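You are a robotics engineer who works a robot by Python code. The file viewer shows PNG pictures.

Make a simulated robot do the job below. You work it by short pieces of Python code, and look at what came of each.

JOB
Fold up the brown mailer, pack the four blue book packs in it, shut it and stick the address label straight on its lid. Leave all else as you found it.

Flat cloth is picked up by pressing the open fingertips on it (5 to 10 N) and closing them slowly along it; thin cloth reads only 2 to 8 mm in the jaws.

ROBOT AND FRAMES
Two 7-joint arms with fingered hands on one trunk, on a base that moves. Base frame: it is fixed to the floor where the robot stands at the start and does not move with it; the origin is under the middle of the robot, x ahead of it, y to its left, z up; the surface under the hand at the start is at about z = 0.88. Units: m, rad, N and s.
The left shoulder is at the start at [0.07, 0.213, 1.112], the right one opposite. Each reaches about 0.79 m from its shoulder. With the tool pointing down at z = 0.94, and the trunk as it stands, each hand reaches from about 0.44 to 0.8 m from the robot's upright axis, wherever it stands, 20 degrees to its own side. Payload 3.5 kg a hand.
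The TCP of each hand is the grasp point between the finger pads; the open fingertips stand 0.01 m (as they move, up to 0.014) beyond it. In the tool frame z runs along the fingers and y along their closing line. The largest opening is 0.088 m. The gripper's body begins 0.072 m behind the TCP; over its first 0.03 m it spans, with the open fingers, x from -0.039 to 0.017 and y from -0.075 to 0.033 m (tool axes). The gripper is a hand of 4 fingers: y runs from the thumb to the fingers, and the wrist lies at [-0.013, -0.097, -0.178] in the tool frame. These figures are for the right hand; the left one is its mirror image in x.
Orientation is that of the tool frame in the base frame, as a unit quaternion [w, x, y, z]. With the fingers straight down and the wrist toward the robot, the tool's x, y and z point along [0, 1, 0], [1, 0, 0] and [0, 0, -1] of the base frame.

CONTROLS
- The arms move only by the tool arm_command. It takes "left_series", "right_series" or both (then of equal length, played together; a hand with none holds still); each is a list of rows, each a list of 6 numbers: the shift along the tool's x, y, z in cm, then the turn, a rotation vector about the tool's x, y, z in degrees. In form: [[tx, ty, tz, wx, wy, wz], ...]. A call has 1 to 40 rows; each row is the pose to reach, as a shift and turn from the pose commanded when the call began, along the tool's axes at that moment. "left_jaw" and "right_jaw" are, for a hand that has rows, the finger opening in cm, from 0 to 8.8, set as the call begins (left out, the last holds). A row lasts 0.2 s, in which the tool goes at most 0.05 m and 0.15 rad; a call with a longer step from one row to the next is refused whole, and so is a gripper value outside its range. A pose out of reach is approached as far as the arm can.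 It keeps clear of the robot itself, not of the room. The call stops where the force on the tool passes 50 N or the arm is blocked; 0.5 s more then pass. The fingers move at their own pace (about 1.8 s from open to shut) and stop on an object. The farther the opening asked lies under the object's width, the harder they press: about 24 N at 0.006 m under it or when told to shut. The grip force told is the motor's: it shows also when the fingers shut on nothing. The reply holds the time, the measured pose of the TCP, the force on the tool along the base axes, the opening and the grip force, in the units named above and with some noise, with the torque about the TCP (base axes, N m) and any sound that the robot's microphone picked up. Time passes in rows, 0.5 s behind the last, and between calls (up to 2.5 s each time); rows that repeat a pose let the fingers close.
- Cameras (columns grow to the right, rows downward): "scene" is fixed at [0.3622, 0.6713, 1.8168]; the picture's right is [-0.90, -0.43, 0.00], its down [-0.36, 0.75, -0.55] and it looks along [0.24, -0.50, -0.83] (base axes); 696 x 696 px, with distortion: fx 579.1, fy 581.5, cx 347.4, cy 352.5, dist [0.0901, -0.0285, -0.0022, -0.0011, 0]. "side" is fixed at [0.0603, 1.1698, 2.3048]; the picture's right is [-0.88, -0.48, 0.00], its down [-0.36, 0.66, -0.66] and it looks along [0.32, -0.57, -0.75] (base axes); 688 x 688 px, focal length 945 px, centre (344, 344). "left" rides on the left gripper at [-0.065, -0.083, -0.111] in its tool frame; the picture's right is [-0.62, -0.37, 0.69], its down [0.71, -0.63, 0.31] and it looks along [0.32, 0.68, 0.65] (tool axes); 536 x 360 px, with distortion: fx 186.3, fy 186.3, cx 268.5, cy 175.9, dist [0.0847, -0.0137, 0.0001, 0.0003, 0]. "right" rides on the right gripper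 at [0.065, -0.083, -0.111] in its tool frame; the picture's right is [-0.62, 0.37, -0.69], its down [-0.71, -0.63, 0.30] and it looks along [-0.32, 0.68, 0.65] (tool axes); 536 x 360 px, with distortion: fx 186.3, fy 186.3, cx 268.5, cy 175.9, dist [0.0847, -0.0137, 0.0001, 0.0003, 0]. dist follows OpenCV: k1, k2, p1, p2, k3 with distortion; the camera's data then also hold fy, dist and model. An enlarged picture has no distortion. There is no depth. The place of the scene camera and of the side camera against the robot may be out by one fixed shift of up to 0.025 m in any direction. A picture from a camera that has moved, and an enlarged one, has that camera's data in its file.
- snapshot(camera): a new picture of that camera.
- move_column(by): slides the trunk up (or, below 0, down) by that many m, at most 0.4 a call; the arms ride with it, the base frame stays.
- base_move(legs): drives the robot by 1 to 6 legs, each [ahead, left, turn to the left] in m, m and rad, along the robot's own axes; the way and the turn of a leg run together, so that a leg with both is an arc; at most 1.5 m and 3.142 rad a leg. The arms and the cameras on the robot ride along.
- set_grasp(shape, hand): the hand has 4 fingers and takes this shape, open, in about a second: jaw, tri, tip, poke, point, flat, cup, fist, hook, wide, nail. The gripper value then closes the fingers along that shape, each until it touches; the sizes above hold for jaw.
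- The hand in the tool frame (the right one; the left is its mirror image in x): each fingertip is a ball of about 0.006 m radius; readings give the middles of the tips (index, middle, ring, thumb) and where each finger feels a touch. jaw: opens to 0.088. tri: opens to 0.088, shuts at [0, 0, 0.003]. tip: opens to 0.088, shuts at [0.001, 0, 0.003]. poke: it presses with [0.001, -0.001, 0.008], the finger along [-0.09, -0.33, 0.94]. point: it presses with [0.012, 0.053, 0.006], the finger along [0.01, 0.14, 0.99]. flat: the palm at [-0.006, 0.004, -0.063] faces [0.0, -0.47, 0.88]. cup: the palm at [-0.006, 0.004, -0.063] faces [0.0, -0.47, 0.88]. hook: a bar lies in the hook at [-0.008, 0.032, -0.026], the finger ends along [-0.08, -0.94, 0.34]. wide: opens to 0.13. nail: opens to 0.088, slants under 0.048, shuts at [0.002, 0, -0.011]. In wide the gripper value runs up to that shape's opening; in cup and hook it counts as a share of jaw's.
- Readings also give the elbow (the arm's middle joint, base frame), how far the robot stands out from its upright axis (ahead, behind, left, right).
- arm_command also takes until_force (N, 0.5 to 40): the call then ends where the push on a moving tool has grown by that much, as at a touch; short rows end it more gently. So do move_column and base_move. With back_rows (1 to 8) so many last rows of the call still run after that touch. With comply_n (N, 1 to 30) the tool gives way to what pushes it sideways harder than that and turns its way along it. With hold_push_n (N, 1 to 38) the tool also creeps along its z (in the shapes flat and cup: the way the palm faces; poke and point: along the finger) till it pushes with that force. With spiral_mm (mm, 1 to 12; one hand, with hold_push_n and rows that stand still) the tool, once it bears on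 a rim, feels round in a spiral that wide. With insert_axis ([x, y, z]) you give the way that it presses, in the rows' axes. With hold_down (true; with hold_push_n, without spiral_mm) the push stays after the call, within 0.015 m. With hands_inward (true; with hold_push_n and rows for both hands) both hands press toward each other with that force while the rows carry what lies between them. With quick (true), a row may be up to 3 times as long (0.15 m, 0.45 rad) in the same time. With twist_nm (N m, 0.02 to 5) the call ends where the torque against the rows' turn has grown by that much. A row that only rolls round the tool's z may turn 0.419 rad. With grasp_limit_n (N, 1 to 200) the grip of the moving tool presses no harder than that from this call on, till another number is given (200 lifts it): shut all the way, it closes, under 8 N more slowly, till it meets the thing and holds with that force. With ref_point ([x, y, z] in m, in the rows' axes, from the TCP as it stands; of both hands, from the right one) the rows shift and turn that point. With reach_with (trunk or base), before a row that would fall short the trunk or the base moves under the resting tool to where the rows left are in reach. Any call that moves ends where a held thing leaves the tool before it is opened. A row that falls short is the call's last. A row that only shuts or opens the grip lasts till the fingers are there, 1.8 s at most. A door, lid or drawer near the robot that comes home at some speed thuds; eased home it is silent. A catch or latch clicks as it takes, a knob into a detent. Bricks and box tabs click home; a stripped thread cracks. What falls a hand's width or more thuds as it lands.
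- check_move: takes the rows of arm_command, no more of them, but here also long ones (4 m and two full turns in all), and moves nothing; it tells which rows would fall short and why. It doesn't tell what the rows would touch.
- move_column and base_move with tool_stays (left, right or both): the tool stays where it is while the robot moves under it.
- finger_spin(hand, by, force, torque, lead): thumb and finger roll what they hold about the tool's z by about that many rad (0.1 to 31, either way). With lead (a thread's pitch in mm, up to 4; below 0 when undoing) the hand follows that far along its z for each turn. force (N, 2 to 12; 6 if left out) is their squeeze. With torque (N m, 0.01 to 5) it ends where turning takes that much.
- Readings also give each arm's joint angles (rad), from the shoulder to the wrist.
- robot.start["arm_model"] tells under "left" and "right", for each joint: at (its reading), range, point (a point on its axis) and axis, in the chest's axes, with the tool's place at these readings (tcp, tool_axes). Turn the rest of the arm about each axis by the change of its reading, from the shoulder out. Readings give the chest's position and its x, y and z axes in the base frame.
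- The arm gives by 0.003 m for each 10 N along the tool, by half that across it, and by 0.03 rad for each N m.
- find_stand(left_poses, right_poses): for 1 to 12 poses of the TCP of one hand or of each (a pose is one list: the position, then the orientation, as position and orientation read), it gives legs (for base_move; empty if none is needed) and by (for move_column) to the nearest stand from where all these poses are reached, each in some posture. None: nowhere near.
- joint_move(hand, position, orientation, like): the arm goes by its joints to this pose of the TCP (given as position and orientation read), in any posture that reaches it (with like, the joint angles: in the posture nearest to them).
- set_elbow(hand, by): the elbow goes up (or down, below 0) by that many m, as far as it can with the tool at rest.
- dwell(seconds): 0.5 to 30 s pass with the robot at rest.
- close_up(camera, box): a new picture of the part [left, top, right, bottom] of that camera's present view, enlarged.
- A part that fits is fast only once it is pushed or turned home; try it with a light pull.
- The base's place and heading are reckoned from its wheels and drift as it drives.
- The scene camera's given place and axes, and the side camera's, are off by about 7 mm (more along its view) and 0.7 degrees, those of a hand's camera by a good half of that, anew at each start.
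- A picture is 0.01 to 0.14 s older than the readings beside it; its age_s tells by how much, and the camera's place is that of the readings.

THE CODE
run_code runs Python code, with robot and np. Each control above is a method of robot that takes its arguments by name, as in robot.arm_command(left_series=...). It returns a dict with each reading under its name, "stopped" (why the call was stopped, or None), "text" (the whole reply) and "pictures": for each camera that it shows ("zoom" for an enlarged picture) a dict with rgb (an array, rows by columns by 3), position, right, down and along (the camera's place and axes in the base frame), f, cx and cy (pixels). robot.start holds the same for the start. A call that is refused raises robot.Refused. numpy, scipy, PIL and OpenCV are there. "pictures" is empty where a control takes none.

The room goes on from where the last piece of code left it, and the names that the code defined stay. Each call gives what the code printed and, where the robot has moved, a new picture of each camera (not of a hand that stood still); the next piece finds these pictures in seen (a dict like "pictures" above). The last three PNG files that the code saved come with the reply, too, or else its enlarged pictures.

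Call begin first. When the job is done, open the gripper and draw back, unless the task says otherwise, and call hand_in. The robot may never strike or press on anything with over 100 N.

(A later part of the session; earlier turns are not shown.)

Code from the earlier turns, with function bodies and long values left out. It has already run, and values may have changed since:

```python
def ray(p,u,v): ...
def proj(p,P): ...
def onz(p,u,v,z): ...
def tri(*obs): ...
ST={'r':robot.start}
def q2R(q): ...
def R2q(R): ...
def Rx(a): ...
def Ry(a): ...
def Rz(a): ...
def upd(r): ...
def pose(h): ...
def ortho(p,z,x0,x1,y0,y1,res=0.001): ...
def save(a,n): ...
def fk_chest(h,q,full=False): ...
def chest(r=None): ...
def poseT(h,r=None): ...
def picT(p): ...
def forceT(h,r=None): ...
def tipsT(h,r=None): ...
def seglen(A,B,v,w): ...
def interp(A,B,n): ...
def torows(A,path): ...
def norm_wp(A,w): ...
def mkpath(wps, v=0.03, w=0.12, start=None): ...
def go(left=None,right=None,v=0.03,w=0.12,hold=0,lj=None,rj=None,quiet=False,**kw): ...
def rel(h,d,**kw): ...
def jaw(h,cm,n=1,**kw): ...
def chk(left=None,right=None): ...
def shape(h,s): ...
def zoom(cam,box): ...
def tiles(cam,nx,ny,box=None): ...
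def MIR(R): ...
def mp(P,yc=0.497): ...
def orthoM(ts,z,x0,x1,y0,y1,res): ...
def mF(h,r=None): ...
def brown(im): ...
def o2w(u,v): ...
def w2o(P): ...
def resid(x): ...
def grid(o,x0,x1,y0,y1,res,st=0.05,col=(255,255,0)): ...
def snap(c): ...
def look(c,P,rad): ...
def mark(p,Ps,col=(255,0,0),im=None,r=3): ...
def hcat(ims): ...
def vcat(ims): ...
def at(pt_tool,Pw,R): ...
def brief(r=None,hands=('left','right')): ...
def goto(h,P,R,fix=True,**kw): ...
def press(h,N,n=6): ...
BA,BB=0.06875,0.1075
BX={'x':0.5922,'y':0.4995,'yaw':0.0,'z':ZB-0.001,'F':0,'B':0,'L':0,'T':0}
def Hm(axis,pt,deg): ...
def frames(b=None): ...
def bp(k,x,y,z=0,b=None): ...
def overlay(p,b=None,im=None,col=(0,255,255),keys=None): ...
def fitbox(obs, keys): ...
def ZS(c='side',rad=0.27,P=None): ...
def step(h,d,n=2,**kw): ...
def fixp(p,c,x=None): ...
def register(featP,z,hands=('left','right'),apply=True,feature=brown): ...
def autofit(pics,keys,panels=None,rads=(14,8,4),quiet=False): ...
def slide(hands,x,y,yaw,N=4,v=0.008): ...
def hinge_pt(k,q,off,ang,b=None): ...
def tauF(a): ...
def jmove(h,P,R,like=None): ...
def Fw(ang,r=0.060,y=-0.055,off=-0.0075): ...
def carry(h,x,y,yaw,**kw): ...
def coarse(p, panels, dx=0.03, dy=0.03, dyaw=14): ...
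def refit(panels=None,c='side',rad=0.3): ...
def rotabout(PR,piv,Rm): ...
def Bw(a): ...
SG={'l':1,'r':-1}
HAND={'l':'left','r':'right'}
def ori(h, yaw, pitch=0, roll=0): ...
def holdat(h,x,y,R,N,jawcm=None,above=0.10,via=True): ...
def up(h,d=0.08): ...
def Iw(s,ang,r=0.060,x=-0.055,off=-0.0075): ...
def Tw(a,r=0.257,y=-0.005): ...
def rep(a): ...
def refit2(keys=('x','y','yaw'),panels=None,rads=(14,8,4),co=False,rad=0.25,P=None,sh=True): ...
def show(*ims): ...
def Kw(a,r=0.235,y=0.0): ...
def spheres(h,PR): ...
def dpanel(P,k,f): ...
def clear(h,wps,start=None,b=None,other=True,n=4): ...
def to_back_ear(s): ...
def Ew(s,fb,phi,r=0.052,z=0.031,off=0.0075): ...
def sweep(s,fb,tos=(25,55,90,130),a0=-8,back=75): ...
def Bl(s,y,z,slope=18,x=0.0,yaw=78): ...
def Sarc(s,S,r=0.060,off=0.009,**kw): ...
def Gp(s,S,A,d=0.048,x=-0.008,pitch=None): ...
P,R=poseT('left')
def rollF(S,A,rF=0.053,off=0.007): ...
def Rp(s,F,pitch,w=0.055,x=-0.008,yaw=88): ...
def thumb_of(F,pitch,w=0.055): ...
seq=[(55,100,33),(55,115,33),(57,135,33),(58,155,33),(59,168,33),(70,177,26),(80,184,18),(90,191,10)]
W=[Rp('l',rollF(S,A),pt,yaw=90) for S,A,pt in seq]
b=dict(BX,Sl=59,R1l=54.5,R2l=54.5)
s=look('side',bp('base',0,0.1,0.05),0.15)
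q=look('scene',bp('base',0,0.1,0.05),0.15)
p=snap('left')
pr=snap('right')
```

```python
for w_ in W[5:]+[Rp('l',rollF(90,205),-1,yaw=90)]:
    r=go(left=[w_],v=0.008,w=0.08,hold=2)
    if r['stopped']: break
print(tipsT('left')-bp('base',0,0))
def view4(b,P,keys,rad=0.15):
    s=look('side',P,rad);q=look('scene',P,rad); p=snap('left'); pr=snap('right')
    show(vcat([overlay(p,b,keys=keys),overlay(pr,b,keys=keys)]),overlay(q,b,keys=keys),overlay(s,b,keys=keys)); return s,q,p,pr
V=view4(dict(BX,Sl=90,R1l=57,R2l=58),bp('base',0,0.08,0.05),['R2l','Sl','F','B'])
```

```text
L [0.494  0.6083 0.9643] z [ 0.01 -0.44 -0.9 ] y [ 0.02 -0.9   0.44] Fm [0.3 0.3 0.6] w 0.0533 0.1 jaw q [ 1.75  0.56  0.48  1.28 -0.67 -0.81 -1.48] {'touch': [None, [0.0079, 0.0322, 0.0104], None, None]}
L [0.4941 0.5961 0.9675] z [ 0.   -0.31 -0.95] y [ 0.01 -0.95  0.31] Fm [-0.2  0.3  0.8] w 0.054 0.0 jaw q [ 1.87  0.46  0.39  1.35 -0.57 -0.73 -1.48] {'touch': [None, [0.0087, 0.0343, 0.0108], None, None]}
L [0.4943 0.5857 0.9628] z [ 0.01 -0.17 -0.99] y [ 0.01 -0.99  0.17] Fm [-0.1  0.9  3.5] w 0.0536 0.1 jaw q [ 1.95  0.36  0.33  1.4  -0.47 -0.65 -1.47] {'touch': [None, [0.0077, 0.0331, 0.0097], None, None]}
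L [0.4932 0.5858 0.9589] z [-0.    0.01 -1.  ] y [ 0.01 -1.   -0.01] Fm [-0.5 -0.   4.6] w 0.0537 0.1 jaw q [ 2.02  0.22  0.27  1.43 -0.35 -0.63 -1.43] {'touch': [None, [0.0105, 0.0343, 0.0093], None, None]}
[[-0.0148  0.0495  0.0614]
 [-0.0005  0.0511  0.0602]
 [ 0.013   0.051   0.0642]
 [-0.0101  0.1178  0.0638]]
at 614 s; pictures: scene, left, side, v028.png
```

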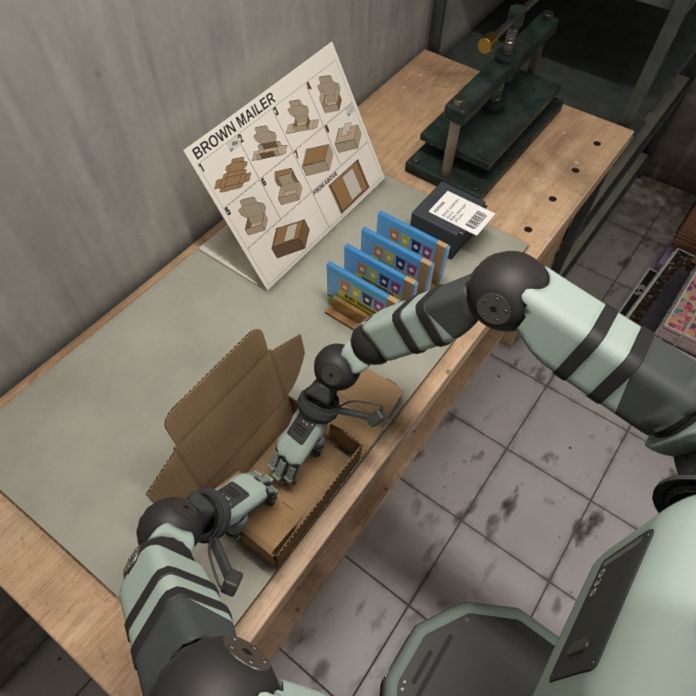

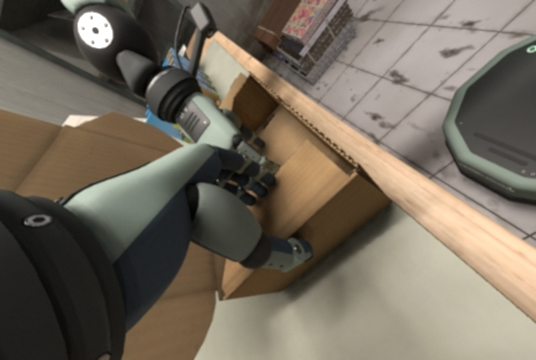

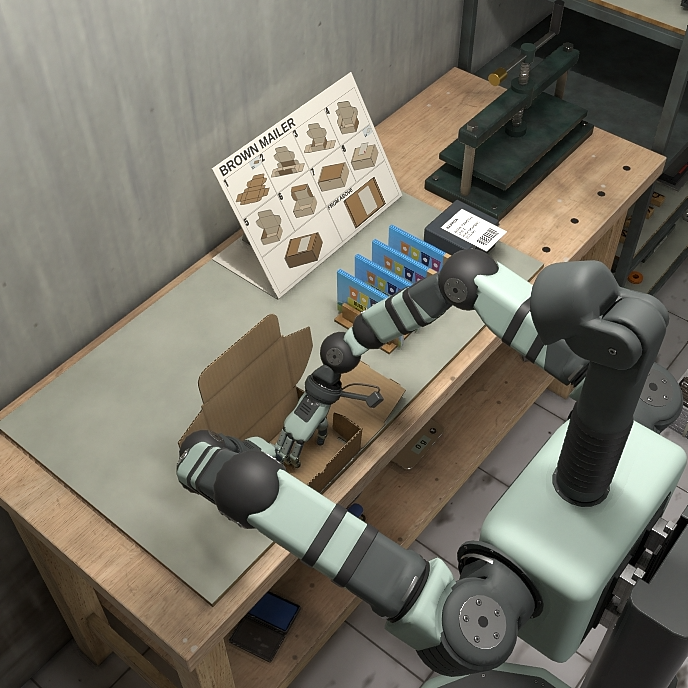

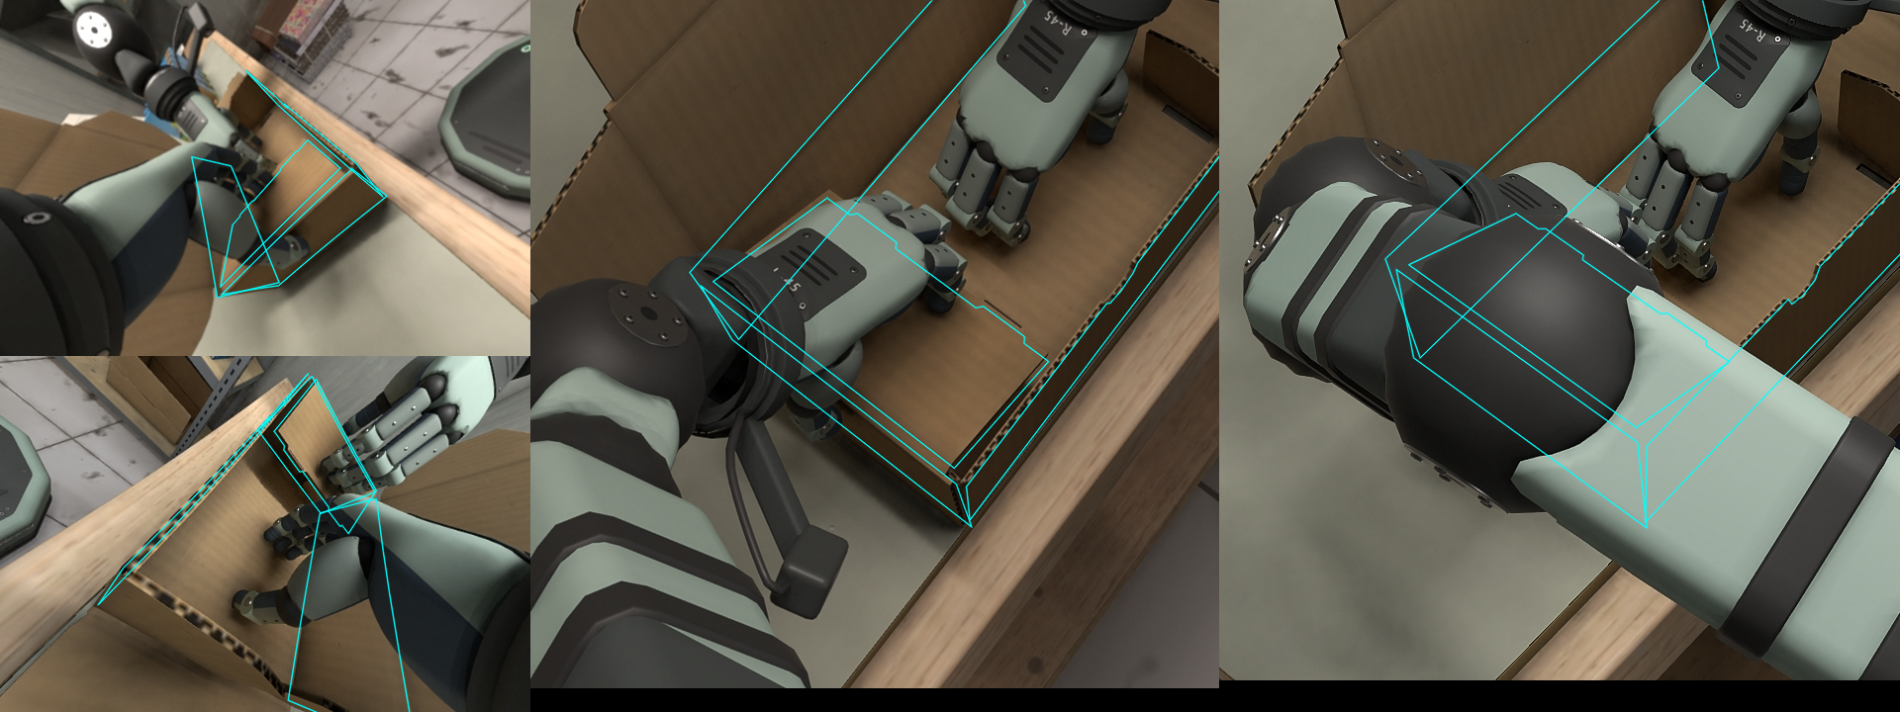

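```python
def Cp(s,w,z,yT=0.1155,x=-0.008,pitch=0,yaw=90):
    h=HAND[s]; return at([0,-w/2-0.006,0.003],bp('base',x,SG[s]*yT,z),ori(h,yaw,pitch))
for w_,z in ((0.055,0.050),(0.046,0.043),(0.037,0.037),(0.028,0.033),(0.02,0.031)):
    r=go(left=[Cp('l',w_,z)],v=0.004,w=0.08,hold=2,lj=w_*100)
    if r['stopped'] or np.linalg.norm(mF('left'))>15: break
print(tipsT('left')-bp('base',0,0))
V=view4(dict(BX,Sl=90,R1l=80,R2l=80),bp('base',0,0.08,0.05),['R2l','Sl','F','B'])
```

```text
L [0.4937 0.5843 0.9447] z [-0.    0.01 -1.  ] y [ 0.01 -1.   -0.01] Fm [0.3 0.5 0.7] w 0.0544 0.1 jaw q [ 1.98  0.24  0.31  1.42 -0.31 -0.61 -1.48] {'touch': [None, [0.0098, 0.0338, 0.0097], None, [0.0004, -0.0273, 0.002]]}
L [0.4927 0.5886 0.9404] z [-0. -0. -1.] y [ 0.01 -1.    0.  ] Fm [-0.2  2.5  1.6] w 0.0396 3.6 jaw q [ 1.96  0.26  0.31  1.41 -0.32 -0.62 -1.48] {'touch': [[-0.0047, 0.0197, 0.0058], None, None, [0.0, -0.0226, 0.0021]]}
L [0.4953 0.5928 0.9345] z [ 0. -0. -1.] y [ 0.01 -1.    0.  ] Fm [-0.7  3.1  3.6] w 0.036 1.4 jaw q [ 1.95  0.26  0.31  1.39 -0.33 -0.62 -1.49] {'touch': [[-0.0054, 0.0188, 0.0062], None, [0.0229, 0.0164, 0.0029], [-0.0003, -0.0187, 0.0018]]}
L [0.4925 0.5967 0.9299] z [-0. -0. -1.] y [ 0.02 -1.    0.  ] Fm [0.6 6.1 5.2] w 0.0251 1.7 jaw q [ 1.94  0.27  0.3   1.4  -0.33 -0.61 -1.5 ] {'touch': [[-0.0053, 0.0125, 0.0043], None, None, [-0.0002, -0.0151, 0.0022]]}
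L [0.4936 0.6002 0.9281] z [ 0.01 -0.   -1.  ] y [ 0.02 -1.    0.  ] Fm [-0.9  4.2  4. ] w 0.0211 4.5 jaw q [ 1.94  0.27  0.29  1.39 -0.34 -0.61 -1.51] {'touch': [[-0.0054, 0.0097, 0.0043], None, [0.0233, 0.0087, 0.0009], [-0.0003, -0.0116, 0.0017]]}
[[-0.0146  0.0848  0.0304]
 [-0.0008  0.084   0.0315]
 [ 0.0131  0.0852  0.0334]
 [-0.01    0.1149  0.0321]]
at 621 s; pictures: scene, left, side, v029.png
```

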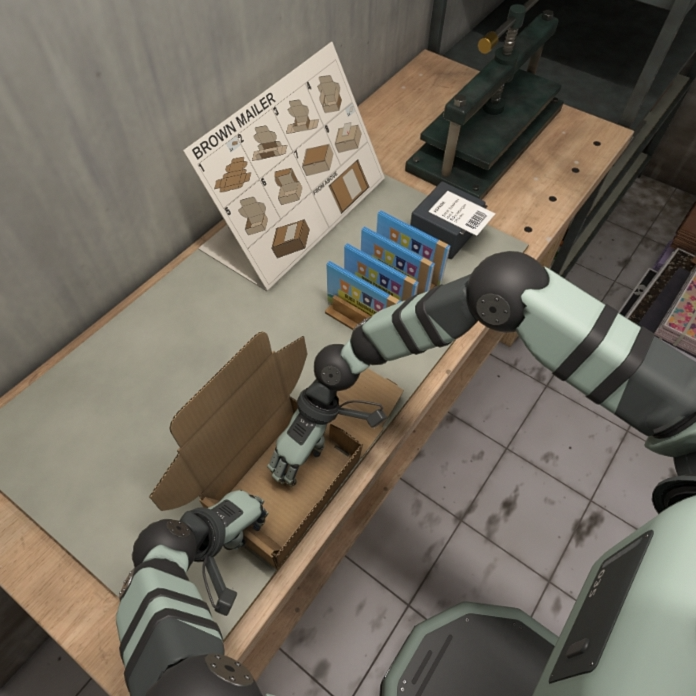

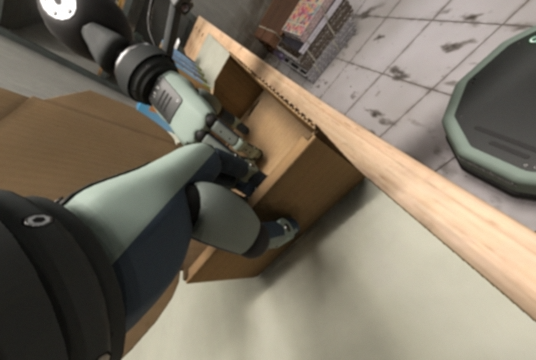

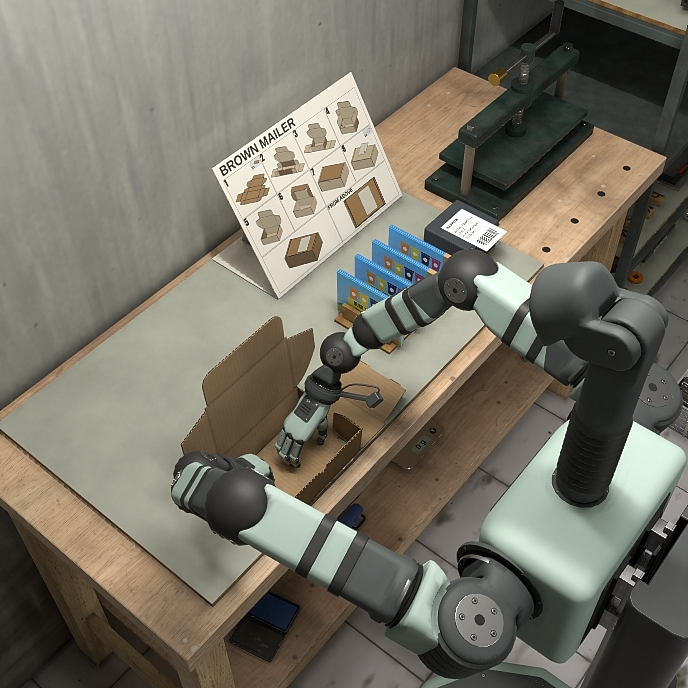

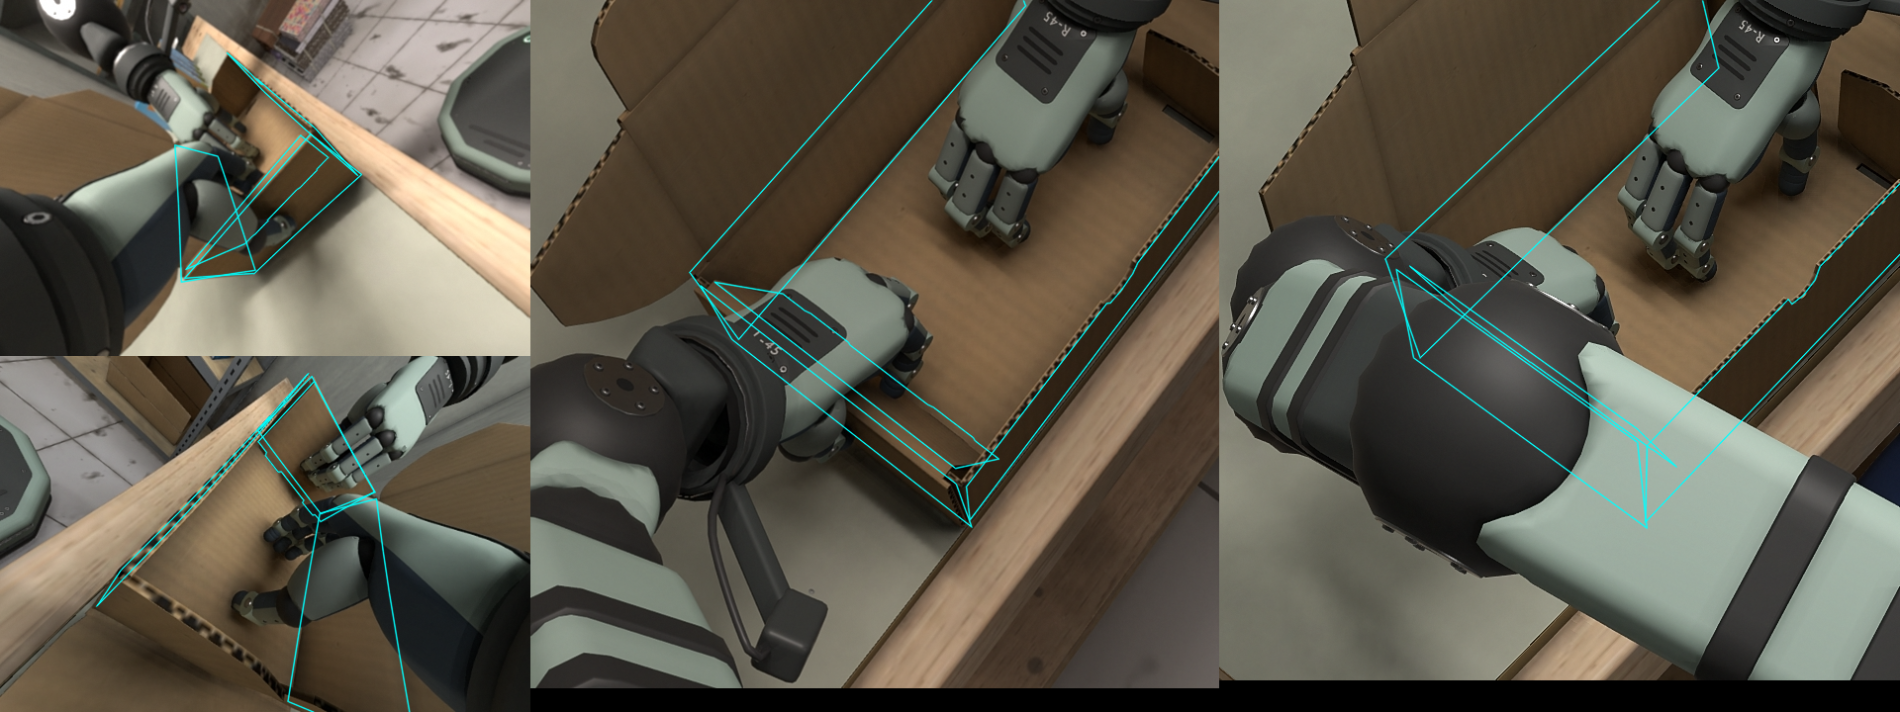

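```python
r=go(left=[Cp('l',0.013,0.032,yT=0.1165)],v=0.004,hold=3,lj=1.3)
r=go(left=[Cp('l',0.009,0.032,yT=0.1158)],v=0.004,hold=3,lj=0.7)
print(tipsT('left')-bp('base',0,0))
V=view4(dict(BX,Sl=90,R1l=90,R2l=90),bp('base',0,0.08,0.05),['R2l','Sl','F','B'])
```

```text
L [0.4935 0.6054 0.9283] z [-0. -0. -1.] y [ 0.01 -1.    0.  ] Fm [-0.1 -0.8  0.1] w 0.0159 11.6 jaw q [ 1.94  0.28  0.29  1.39 -0.34 -0.63 -1.51] {'touch': [[-0.0055, 0.009, 0.0032], [0.0092, 0.009, 0.0033], [0.0234, 0.009, 0.0005], [-0.0002, -0.0076, 0.0012]]}
L [0.4942 0.6082 0.9289] z [-0.  0. -1.] y [ 0.01 -1.   -0.  ] Fm [-1.5  1.5  0.4] w 0.01 17.4 jaw q [ 1.94  0.28  0.28  1.39 -0.34 -0.63 -1.51] {'touch': [[-0.0019, 0.0043, 0.0016], [0.0095, 0.0044, 0.002], [0.0232, 0.0044, -0.0012], [-0.0003, -0.0042, 0.0009]]}
[[-0.0107  0.0993  0.032 ]
 [-0.0006  0.0977  0.0328]
 [ 0.014   0.0962  0.0354]
 [-0.0088  0.115   0.0338]]
at 624 s; pictures: scene, left, side, v030.png
```

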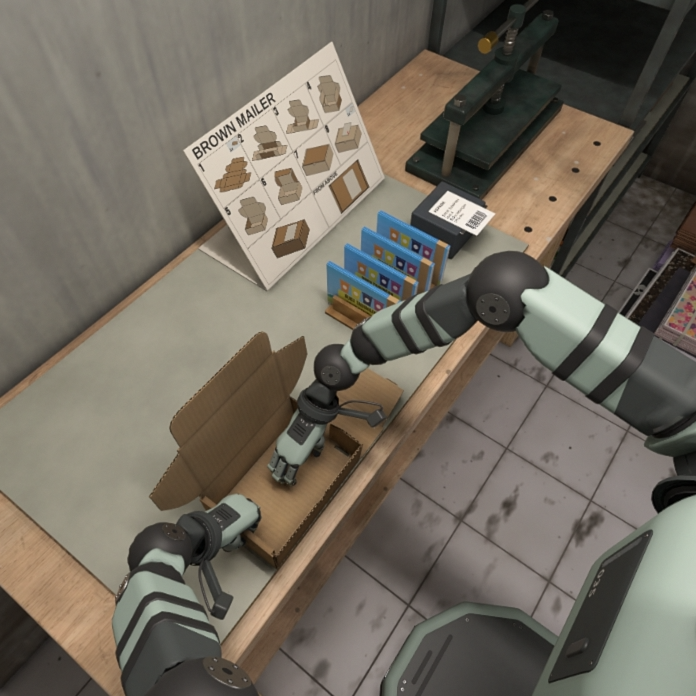

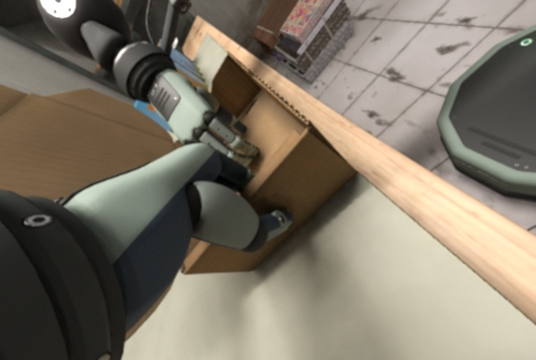

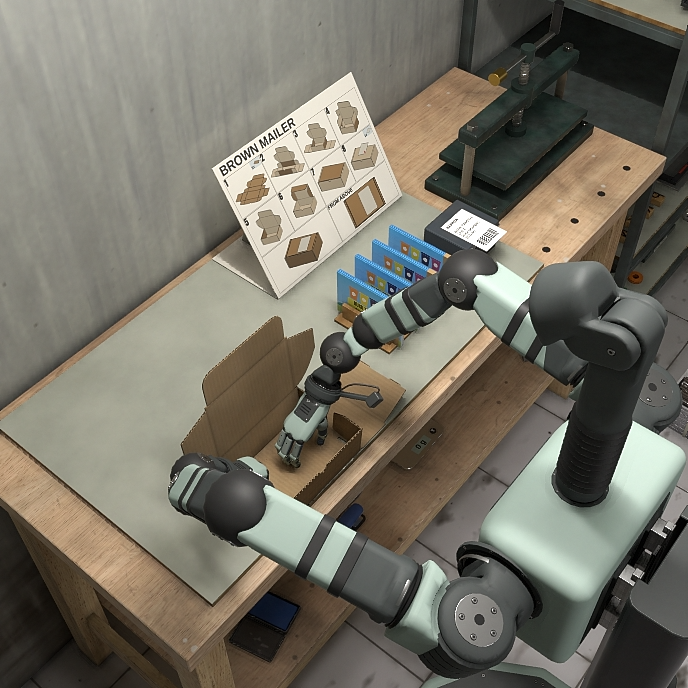

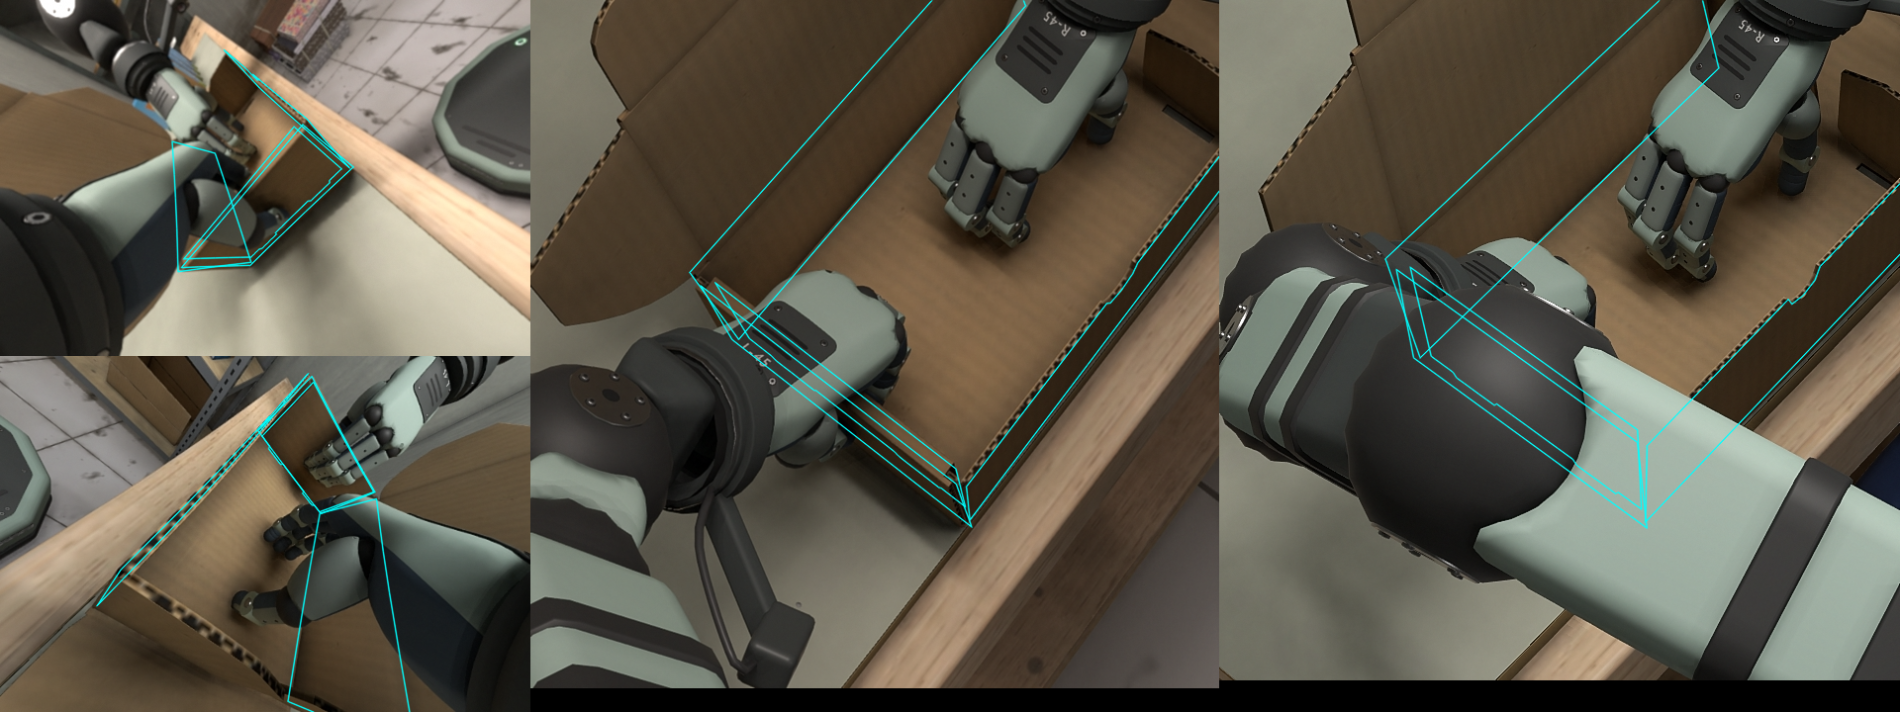

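```python
print(ST['r']['text']); print([k for k in ST['r']])
r=jaw('left',0.3,n=3); print(r['text'])
```

```text
t: 623.9
left_position: [0.5968, 0.5079, 0.9289]
left_orientation: [-0.002, 0.996, -0.085, -0.001]
left_wrist_force: [-0.4, 3.0, 0.3]
left_mean force: [-1.17, 1.7, 0.4]
left_wrist_torque: [0.0, 0.0, -0.03]
left_grip_width: 0.01
left_grip_force: 17.4
left_shape: jaw
left_fingertips: [[-0.0019, 0.0073, 0.0029], [0.0082, 0.009, 0.002], [0.0228, 0.0107, -0.0006], [0.0002, -0.0084, 0.0011]]
left_touch: [[-0.0019, 0.0043, 0.0016], [0.0095, 0.0044, 0.002], [0.0232, 0.0044, -0.0012], [-0.0003, -0.0042, 0.0009]]
left_joint angles: [1.939, 0.279, 0.283, 1.388, -0.339, -0.63, -1.513]
left_elbow: [0.4457, 0.7044, 1.3166]
right_position: [0.5768, 0.3644, 0.9047]
right_orientation: [0.004, 0.13, 0.991, 0.001]
right_wrist_force: [-0.2, 0.1, 18.3]
right_mean force: [0.3, -0.47, 19.73]
right_still pressing with: 20
right_wrist_torque: [-0.12, 0.09, 0.04]
right_grip_width: 0.0482
right_grip_force: 0.0
right_shape: jaw
right_fingertips: [[0.0053, 0.0302, 0.0027], [-0.0094, 0.0295, 0.0028], [-0.023, 0.032, 0.0006], [-0.0003, -0.0311, 0.0024]]
right_touch: [[0.0077, 0.0322, 0.0083], [-0.0064, 0.0306, 0.0088], -, [0.0041, -0.0347, 0.0086]]
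right_joint angles: [1.862, 0.051, 0.257, 1.306, -0.431, -0.449, -1.26]
right_elbow: [0.3714, 0.2038, 1.2946]
left joints allow a turn about the tool's z of: [2.793, -3.142]
trunk travel left (down, up): [-0.799, 0.041]
robot x, y, heading: [0.0531, 0.4894, -0.173]
stands out: [0.586, 0.265, 0.353, 0.277]
chest position: [0.0569, 0.4871, 1.2365]
chest axes: [[0.9845, -0.1752, -0.0016], [0.1752, 0.9845, -0.001], [0.0017, 0.0007, 1.0]]
['stopped', 'text', 't', 'left_position', 'left_orientation', 'left_wrist_force', 'left_wrist_torque', 'left_grip_width', 'left_grip_force', 'left_shape', 'left_fingertips', 'left_joint angles', 'left_elbow', 'right_position', 'right_orientation', 'right_wrist_force', 'right_wrist_torque', 'right_grip_width', 'right_grip_force', 'right_shape', 'right_fingertips', 'right_joint angles', 'right_elbow', 'trunk travel left (down, up)', 'robot x, y, heading', 'stands out', 'chest position', 'chest axes', 'pictures', 'arm_model', 'left_mean force', 'right_mean force', "left joints allow a turn about the tool's z of", "right joints allow a turn about the tool's z of", 'stopped in row 16 (right hand)', 'left_touch', 'stopped in row 8 (left hand)', 'left_still pressing with', 'right_touch', 'stopped in row 19 (right hand)', 'stopped in row 9 (right hand)', 'stopped in row 11 (right hand)', 'stopped in row 16 (left hand)', 'stopped in row 15 (right hand)', 'stopped in row 3 (right hand)', 'stopped in row 7 (left hand)', 'right hand out of reach, approached as far as the arm can', 'stopped in row 6 (left hand)', 'stopped in row 13 (left hand)', 'stopped in row 3 (left hand)', 'stopped in row 10 (left hand)', 'stopped in row 10 (right hand)', 'right_still pressing with', 'stopped in row 9 (left hand)']
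L [0.4952 0.6065 0.928 ] z [-0.  0. -1.] y [ 0.01 -1.   -0.  ] Fm [-1.2  2.5  0. ] w 0.0072 20.2 jaw q [ 1.94  0.28  0.28  1.39 -0.34 -0.63 -1.51] {'touch': [[-0.0033, 0.005, 0.003], [0.0097, 0.0051, 0.0021], [0.0231, 0.0044, -0.0007], [-0.0009, -0.0045, 0.001]]}
t: 625.0
left_position: [0.5974, 0.5061, 0.928]
left_orientation: [-0.001, 0.996, -0.084, -0.001]
left_wrist_force: [-1.1, 2.9, -0.7]
left_mean force: [-0.76, 2.7, 0.01]
left_wrist_torque: [0.0, 0.05, -0.01]
left_grip_width: 0.0072
left_grip_force: 20.2
left_shape: jaw
left_fingertips: [[-0.0041, 0.0077, 0.0036], [0.0092, 0.008, 0.0023], [0.0233, 0.009, -0.0015], [0.0002, -0.0084, 0.0011]]
left_touch: [[-0.0033, 0.005, 0.003], [0.0097, 0.0051, 0.0021], [0.0231, 0.0044, -0.0007], [-0.0009, -0.0045, 0.001]]
left_joint angles: [1.939, 0.279, 0.284, 1.388, -0.339, -0.63, -1.511]
left_elbow: [0.4457, 0.7044, 1.3166]
right_position: [0.5768, 0.3643, 0.9047]
right_orientation: [0.004, 0.13, 0.991, 0.001]
right_wrist_force: [1.1, -0.4, 18.6]
right_mean force: [0.38, -0.17, 19.63]
right_still pressing with: 20
right_wrist_torque: [-0.11, 0.12, -0.01]
right_grip_width: 0.0482
right_grip_force: 0.7
right_shape: jaw
right_fingertips: [[0.0053, 0.0302, 0.0027], [-0.0094, 0.0295, 0.0028], [-0.023, 0.032, 0.0006], [-0.0003, -0.0311, 0.0024]]
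right_touch: [[0.0081, 0.0314, 0.0092], [-0.0054, 0.0293, 0.0088], -, [0.0039, -0.0351, 0.0085]]
right_joint angles: [1.862, 0.051, 0.257, 1.306, -0.431, -0.449, -1.26]
right_elbow: [0.3714, 0.2038, 1.2946]
left joints allow a turn about the tool's z of: [2.793, -3.142]
trunk travel left (down, up): [-0.799, 0.041]
robot x, y, heading: [0.0531, 0.4894, -0.173]
stands out: [0.586, 0.265, 0.352, 0.277]
chest position: [0.057, 0.487, 1.2365]
chest axes: [[0.9845, -0.1753, -0.0016], [0.1753, 0.9845, -0.001], [0.0018, 0.0007, 1.0]]
at 625 s; pictures: scene, side
```

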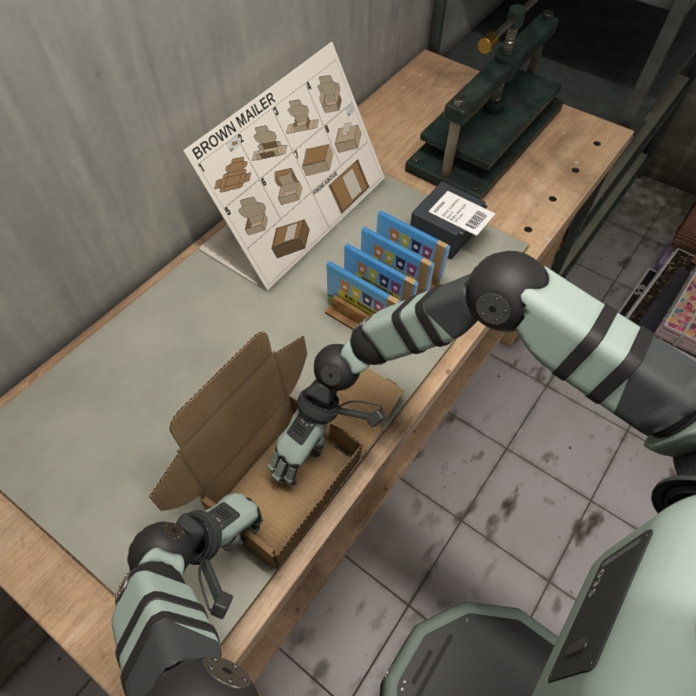

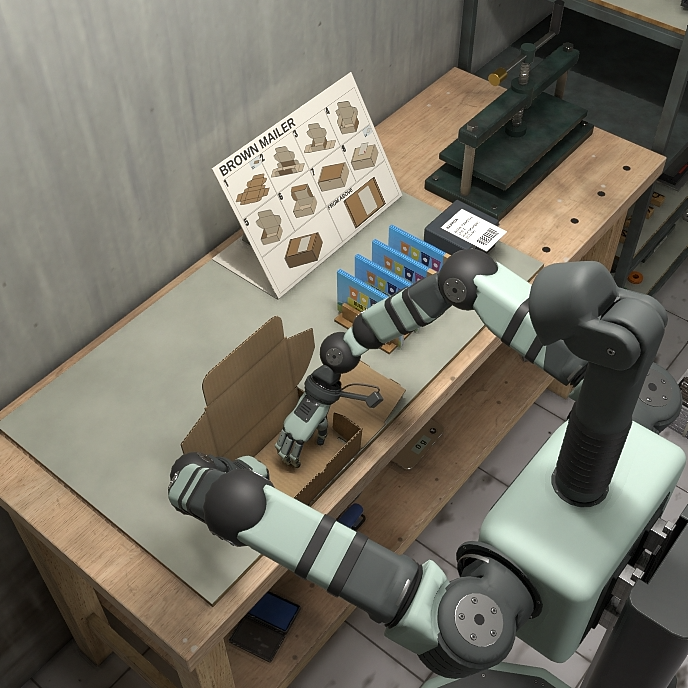

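```python
pr=look('right',bp('base',-0.01,0.10,0.02),0.07); q=look('scene',bp('base',-0.05,0.10,0.04),0.05)
b=dict(BX,Sl=90,R1l=90,R2l=90)
show(pr['rgb'],q['rgb'])
```

```text
at 625 s; pictures: v031.png
```

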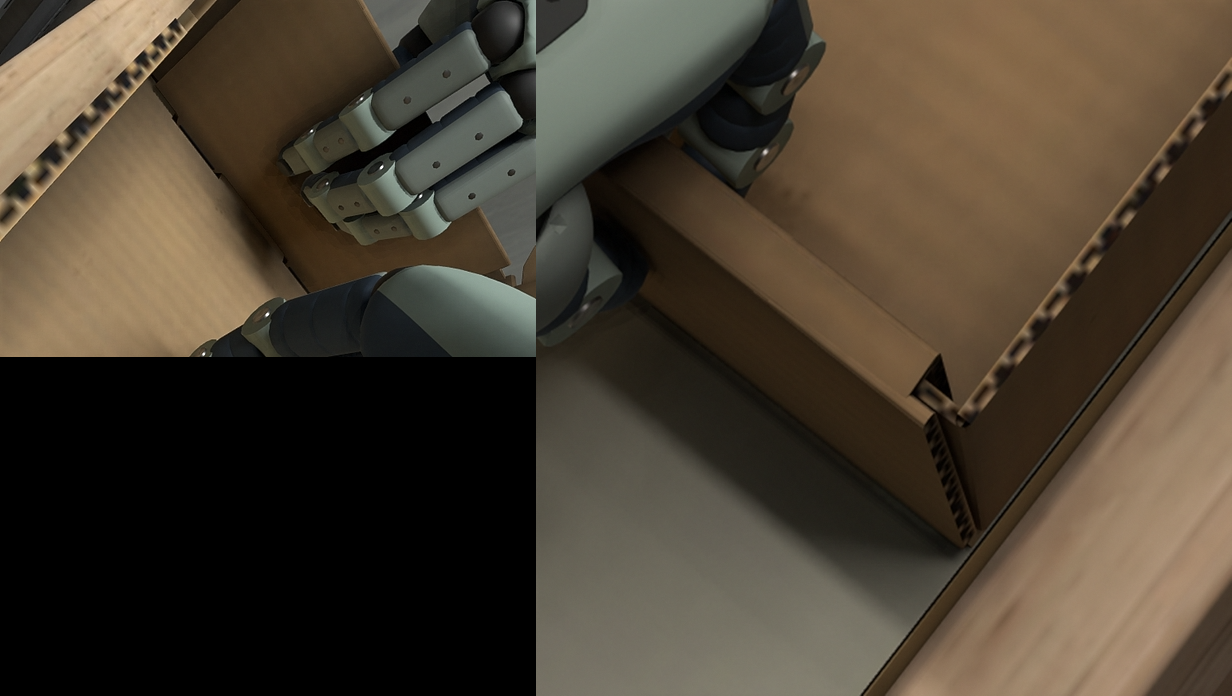

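```python
_upd0=upd
LOG=[]
def upd(r):
    LOG.append(r['text'])
    for l in r['text'].split('\n'):
        if any(k in l.lower() for k in ('click','sound','heard','thud','crack','microph')): print('  SOUND>',l)
    return _upd0(r)
r=jaw('left',0,n=3)
r=jaw('left',2.0,n=3)
pr=look('right',bp('base',-0.035,0.10,0.005),0.03); pr2=look('right',bp('base',-0.01,0.10,0.02),0.07); q=look('scene',bp('base',-0.05,0.10,0.04),0.05)
show(vcat([pr['rgb'],pr2['rgb']]),q['rgb'])
```

```text
L [0.4952 0.6065 0.9282] z [-0.  0. -1.] y [ 0.01 -1.   -0.  ] Fm [-1.4  2.2 -0.1] w 0.0067 24.1 jaw q [ 1.94  0.28  0.28  1.39 -0.34 -0.63 -1.51] {'touch': [[-0.0038, 0.0036, 0.0025], [0.0089, 0.0051, 0.0019], [0.023, 0.0054, -0.0007], [-0.0003, -0.0053, 0.0021]]}
L [0.4951 0.6066 0.9293] z [-0.  0. -1.] y [ 0.01 -1.   -0.  ] Fm [-0.4  0.9 -0.3] w 0.0214 0.0 jaw q [ 1.94  0.28  0.28  1.39 -0.34 -0.63 -1.51]
at 627 s; pictures: scene, left, side, v032.png
```

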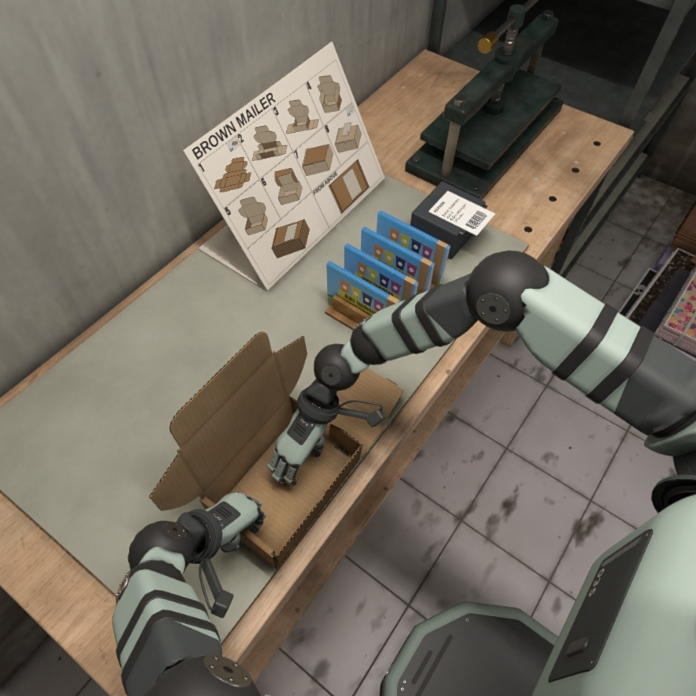

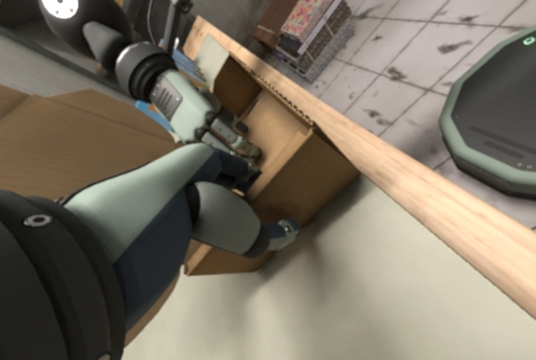

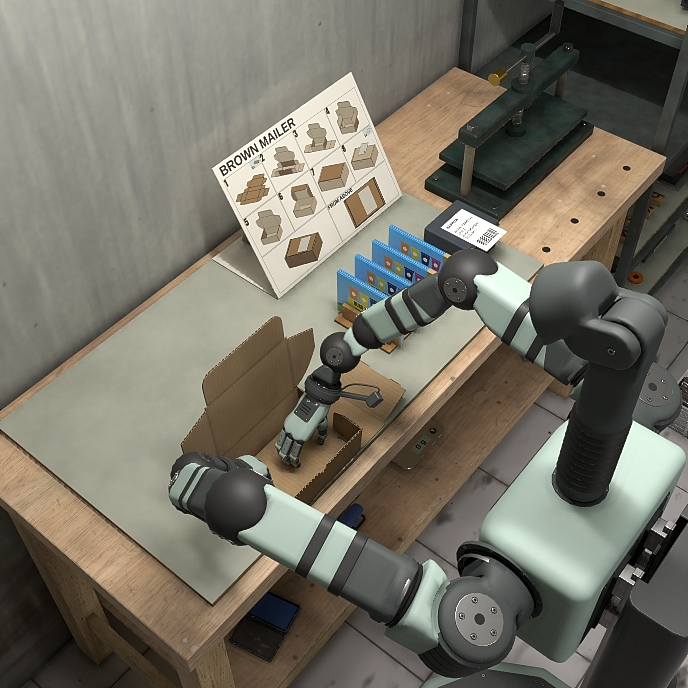

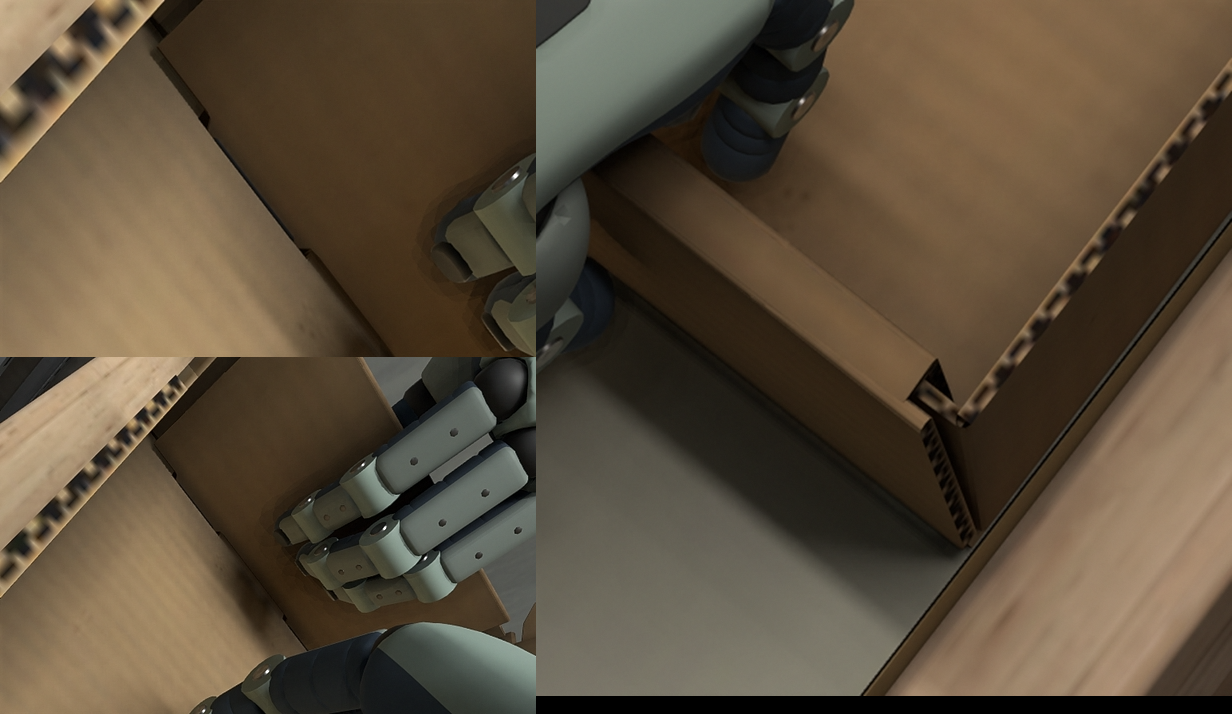

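```python
r=jaw('left',3.0,n=2)
up('left',0.08)
P,R=poseT('left')
go(left=[(P+[0,0.12,0.05],R)])
BX.update(Sl=88,R1l=90,R2l=91,B=86,F=86)
ps,pc=refit2(('x','y','yaw','B','L','F'),panels=['L','T','Dl','Dr','Sr','R2r','F','Sl'],rads=(20,10,5))
```

```text
L [0.4951 0.6068 0.9293] z [-0.  0. -1.] y [ 0.01 -1.   -0.  ] Fm [-0.3 -0.1  0.2] w 0.031 0.2 jaw q [ 1.94  0.28  0.28  1.39 -0.34 -0.63 -1.51] 
L [0.4947 0.7256 1.0582] z [-0.  0. -1.] y [ 0.01 -1.   -0.  ] F [-0.2  0.6 -0.1] w 0.0312 0.1 jaw q [ 2.26  0.49  0.13  1.39 -0.39 -0.99 -1.52] 
{'x': 0.4985, 'y': 0.5013, 'yaw': 0.3237, 'B': 81.907, 'L': 3.3581, 'F': 90.2062} n 778 mad 0.73
at 631 s; pictures: scene, left, side, v033.png
```

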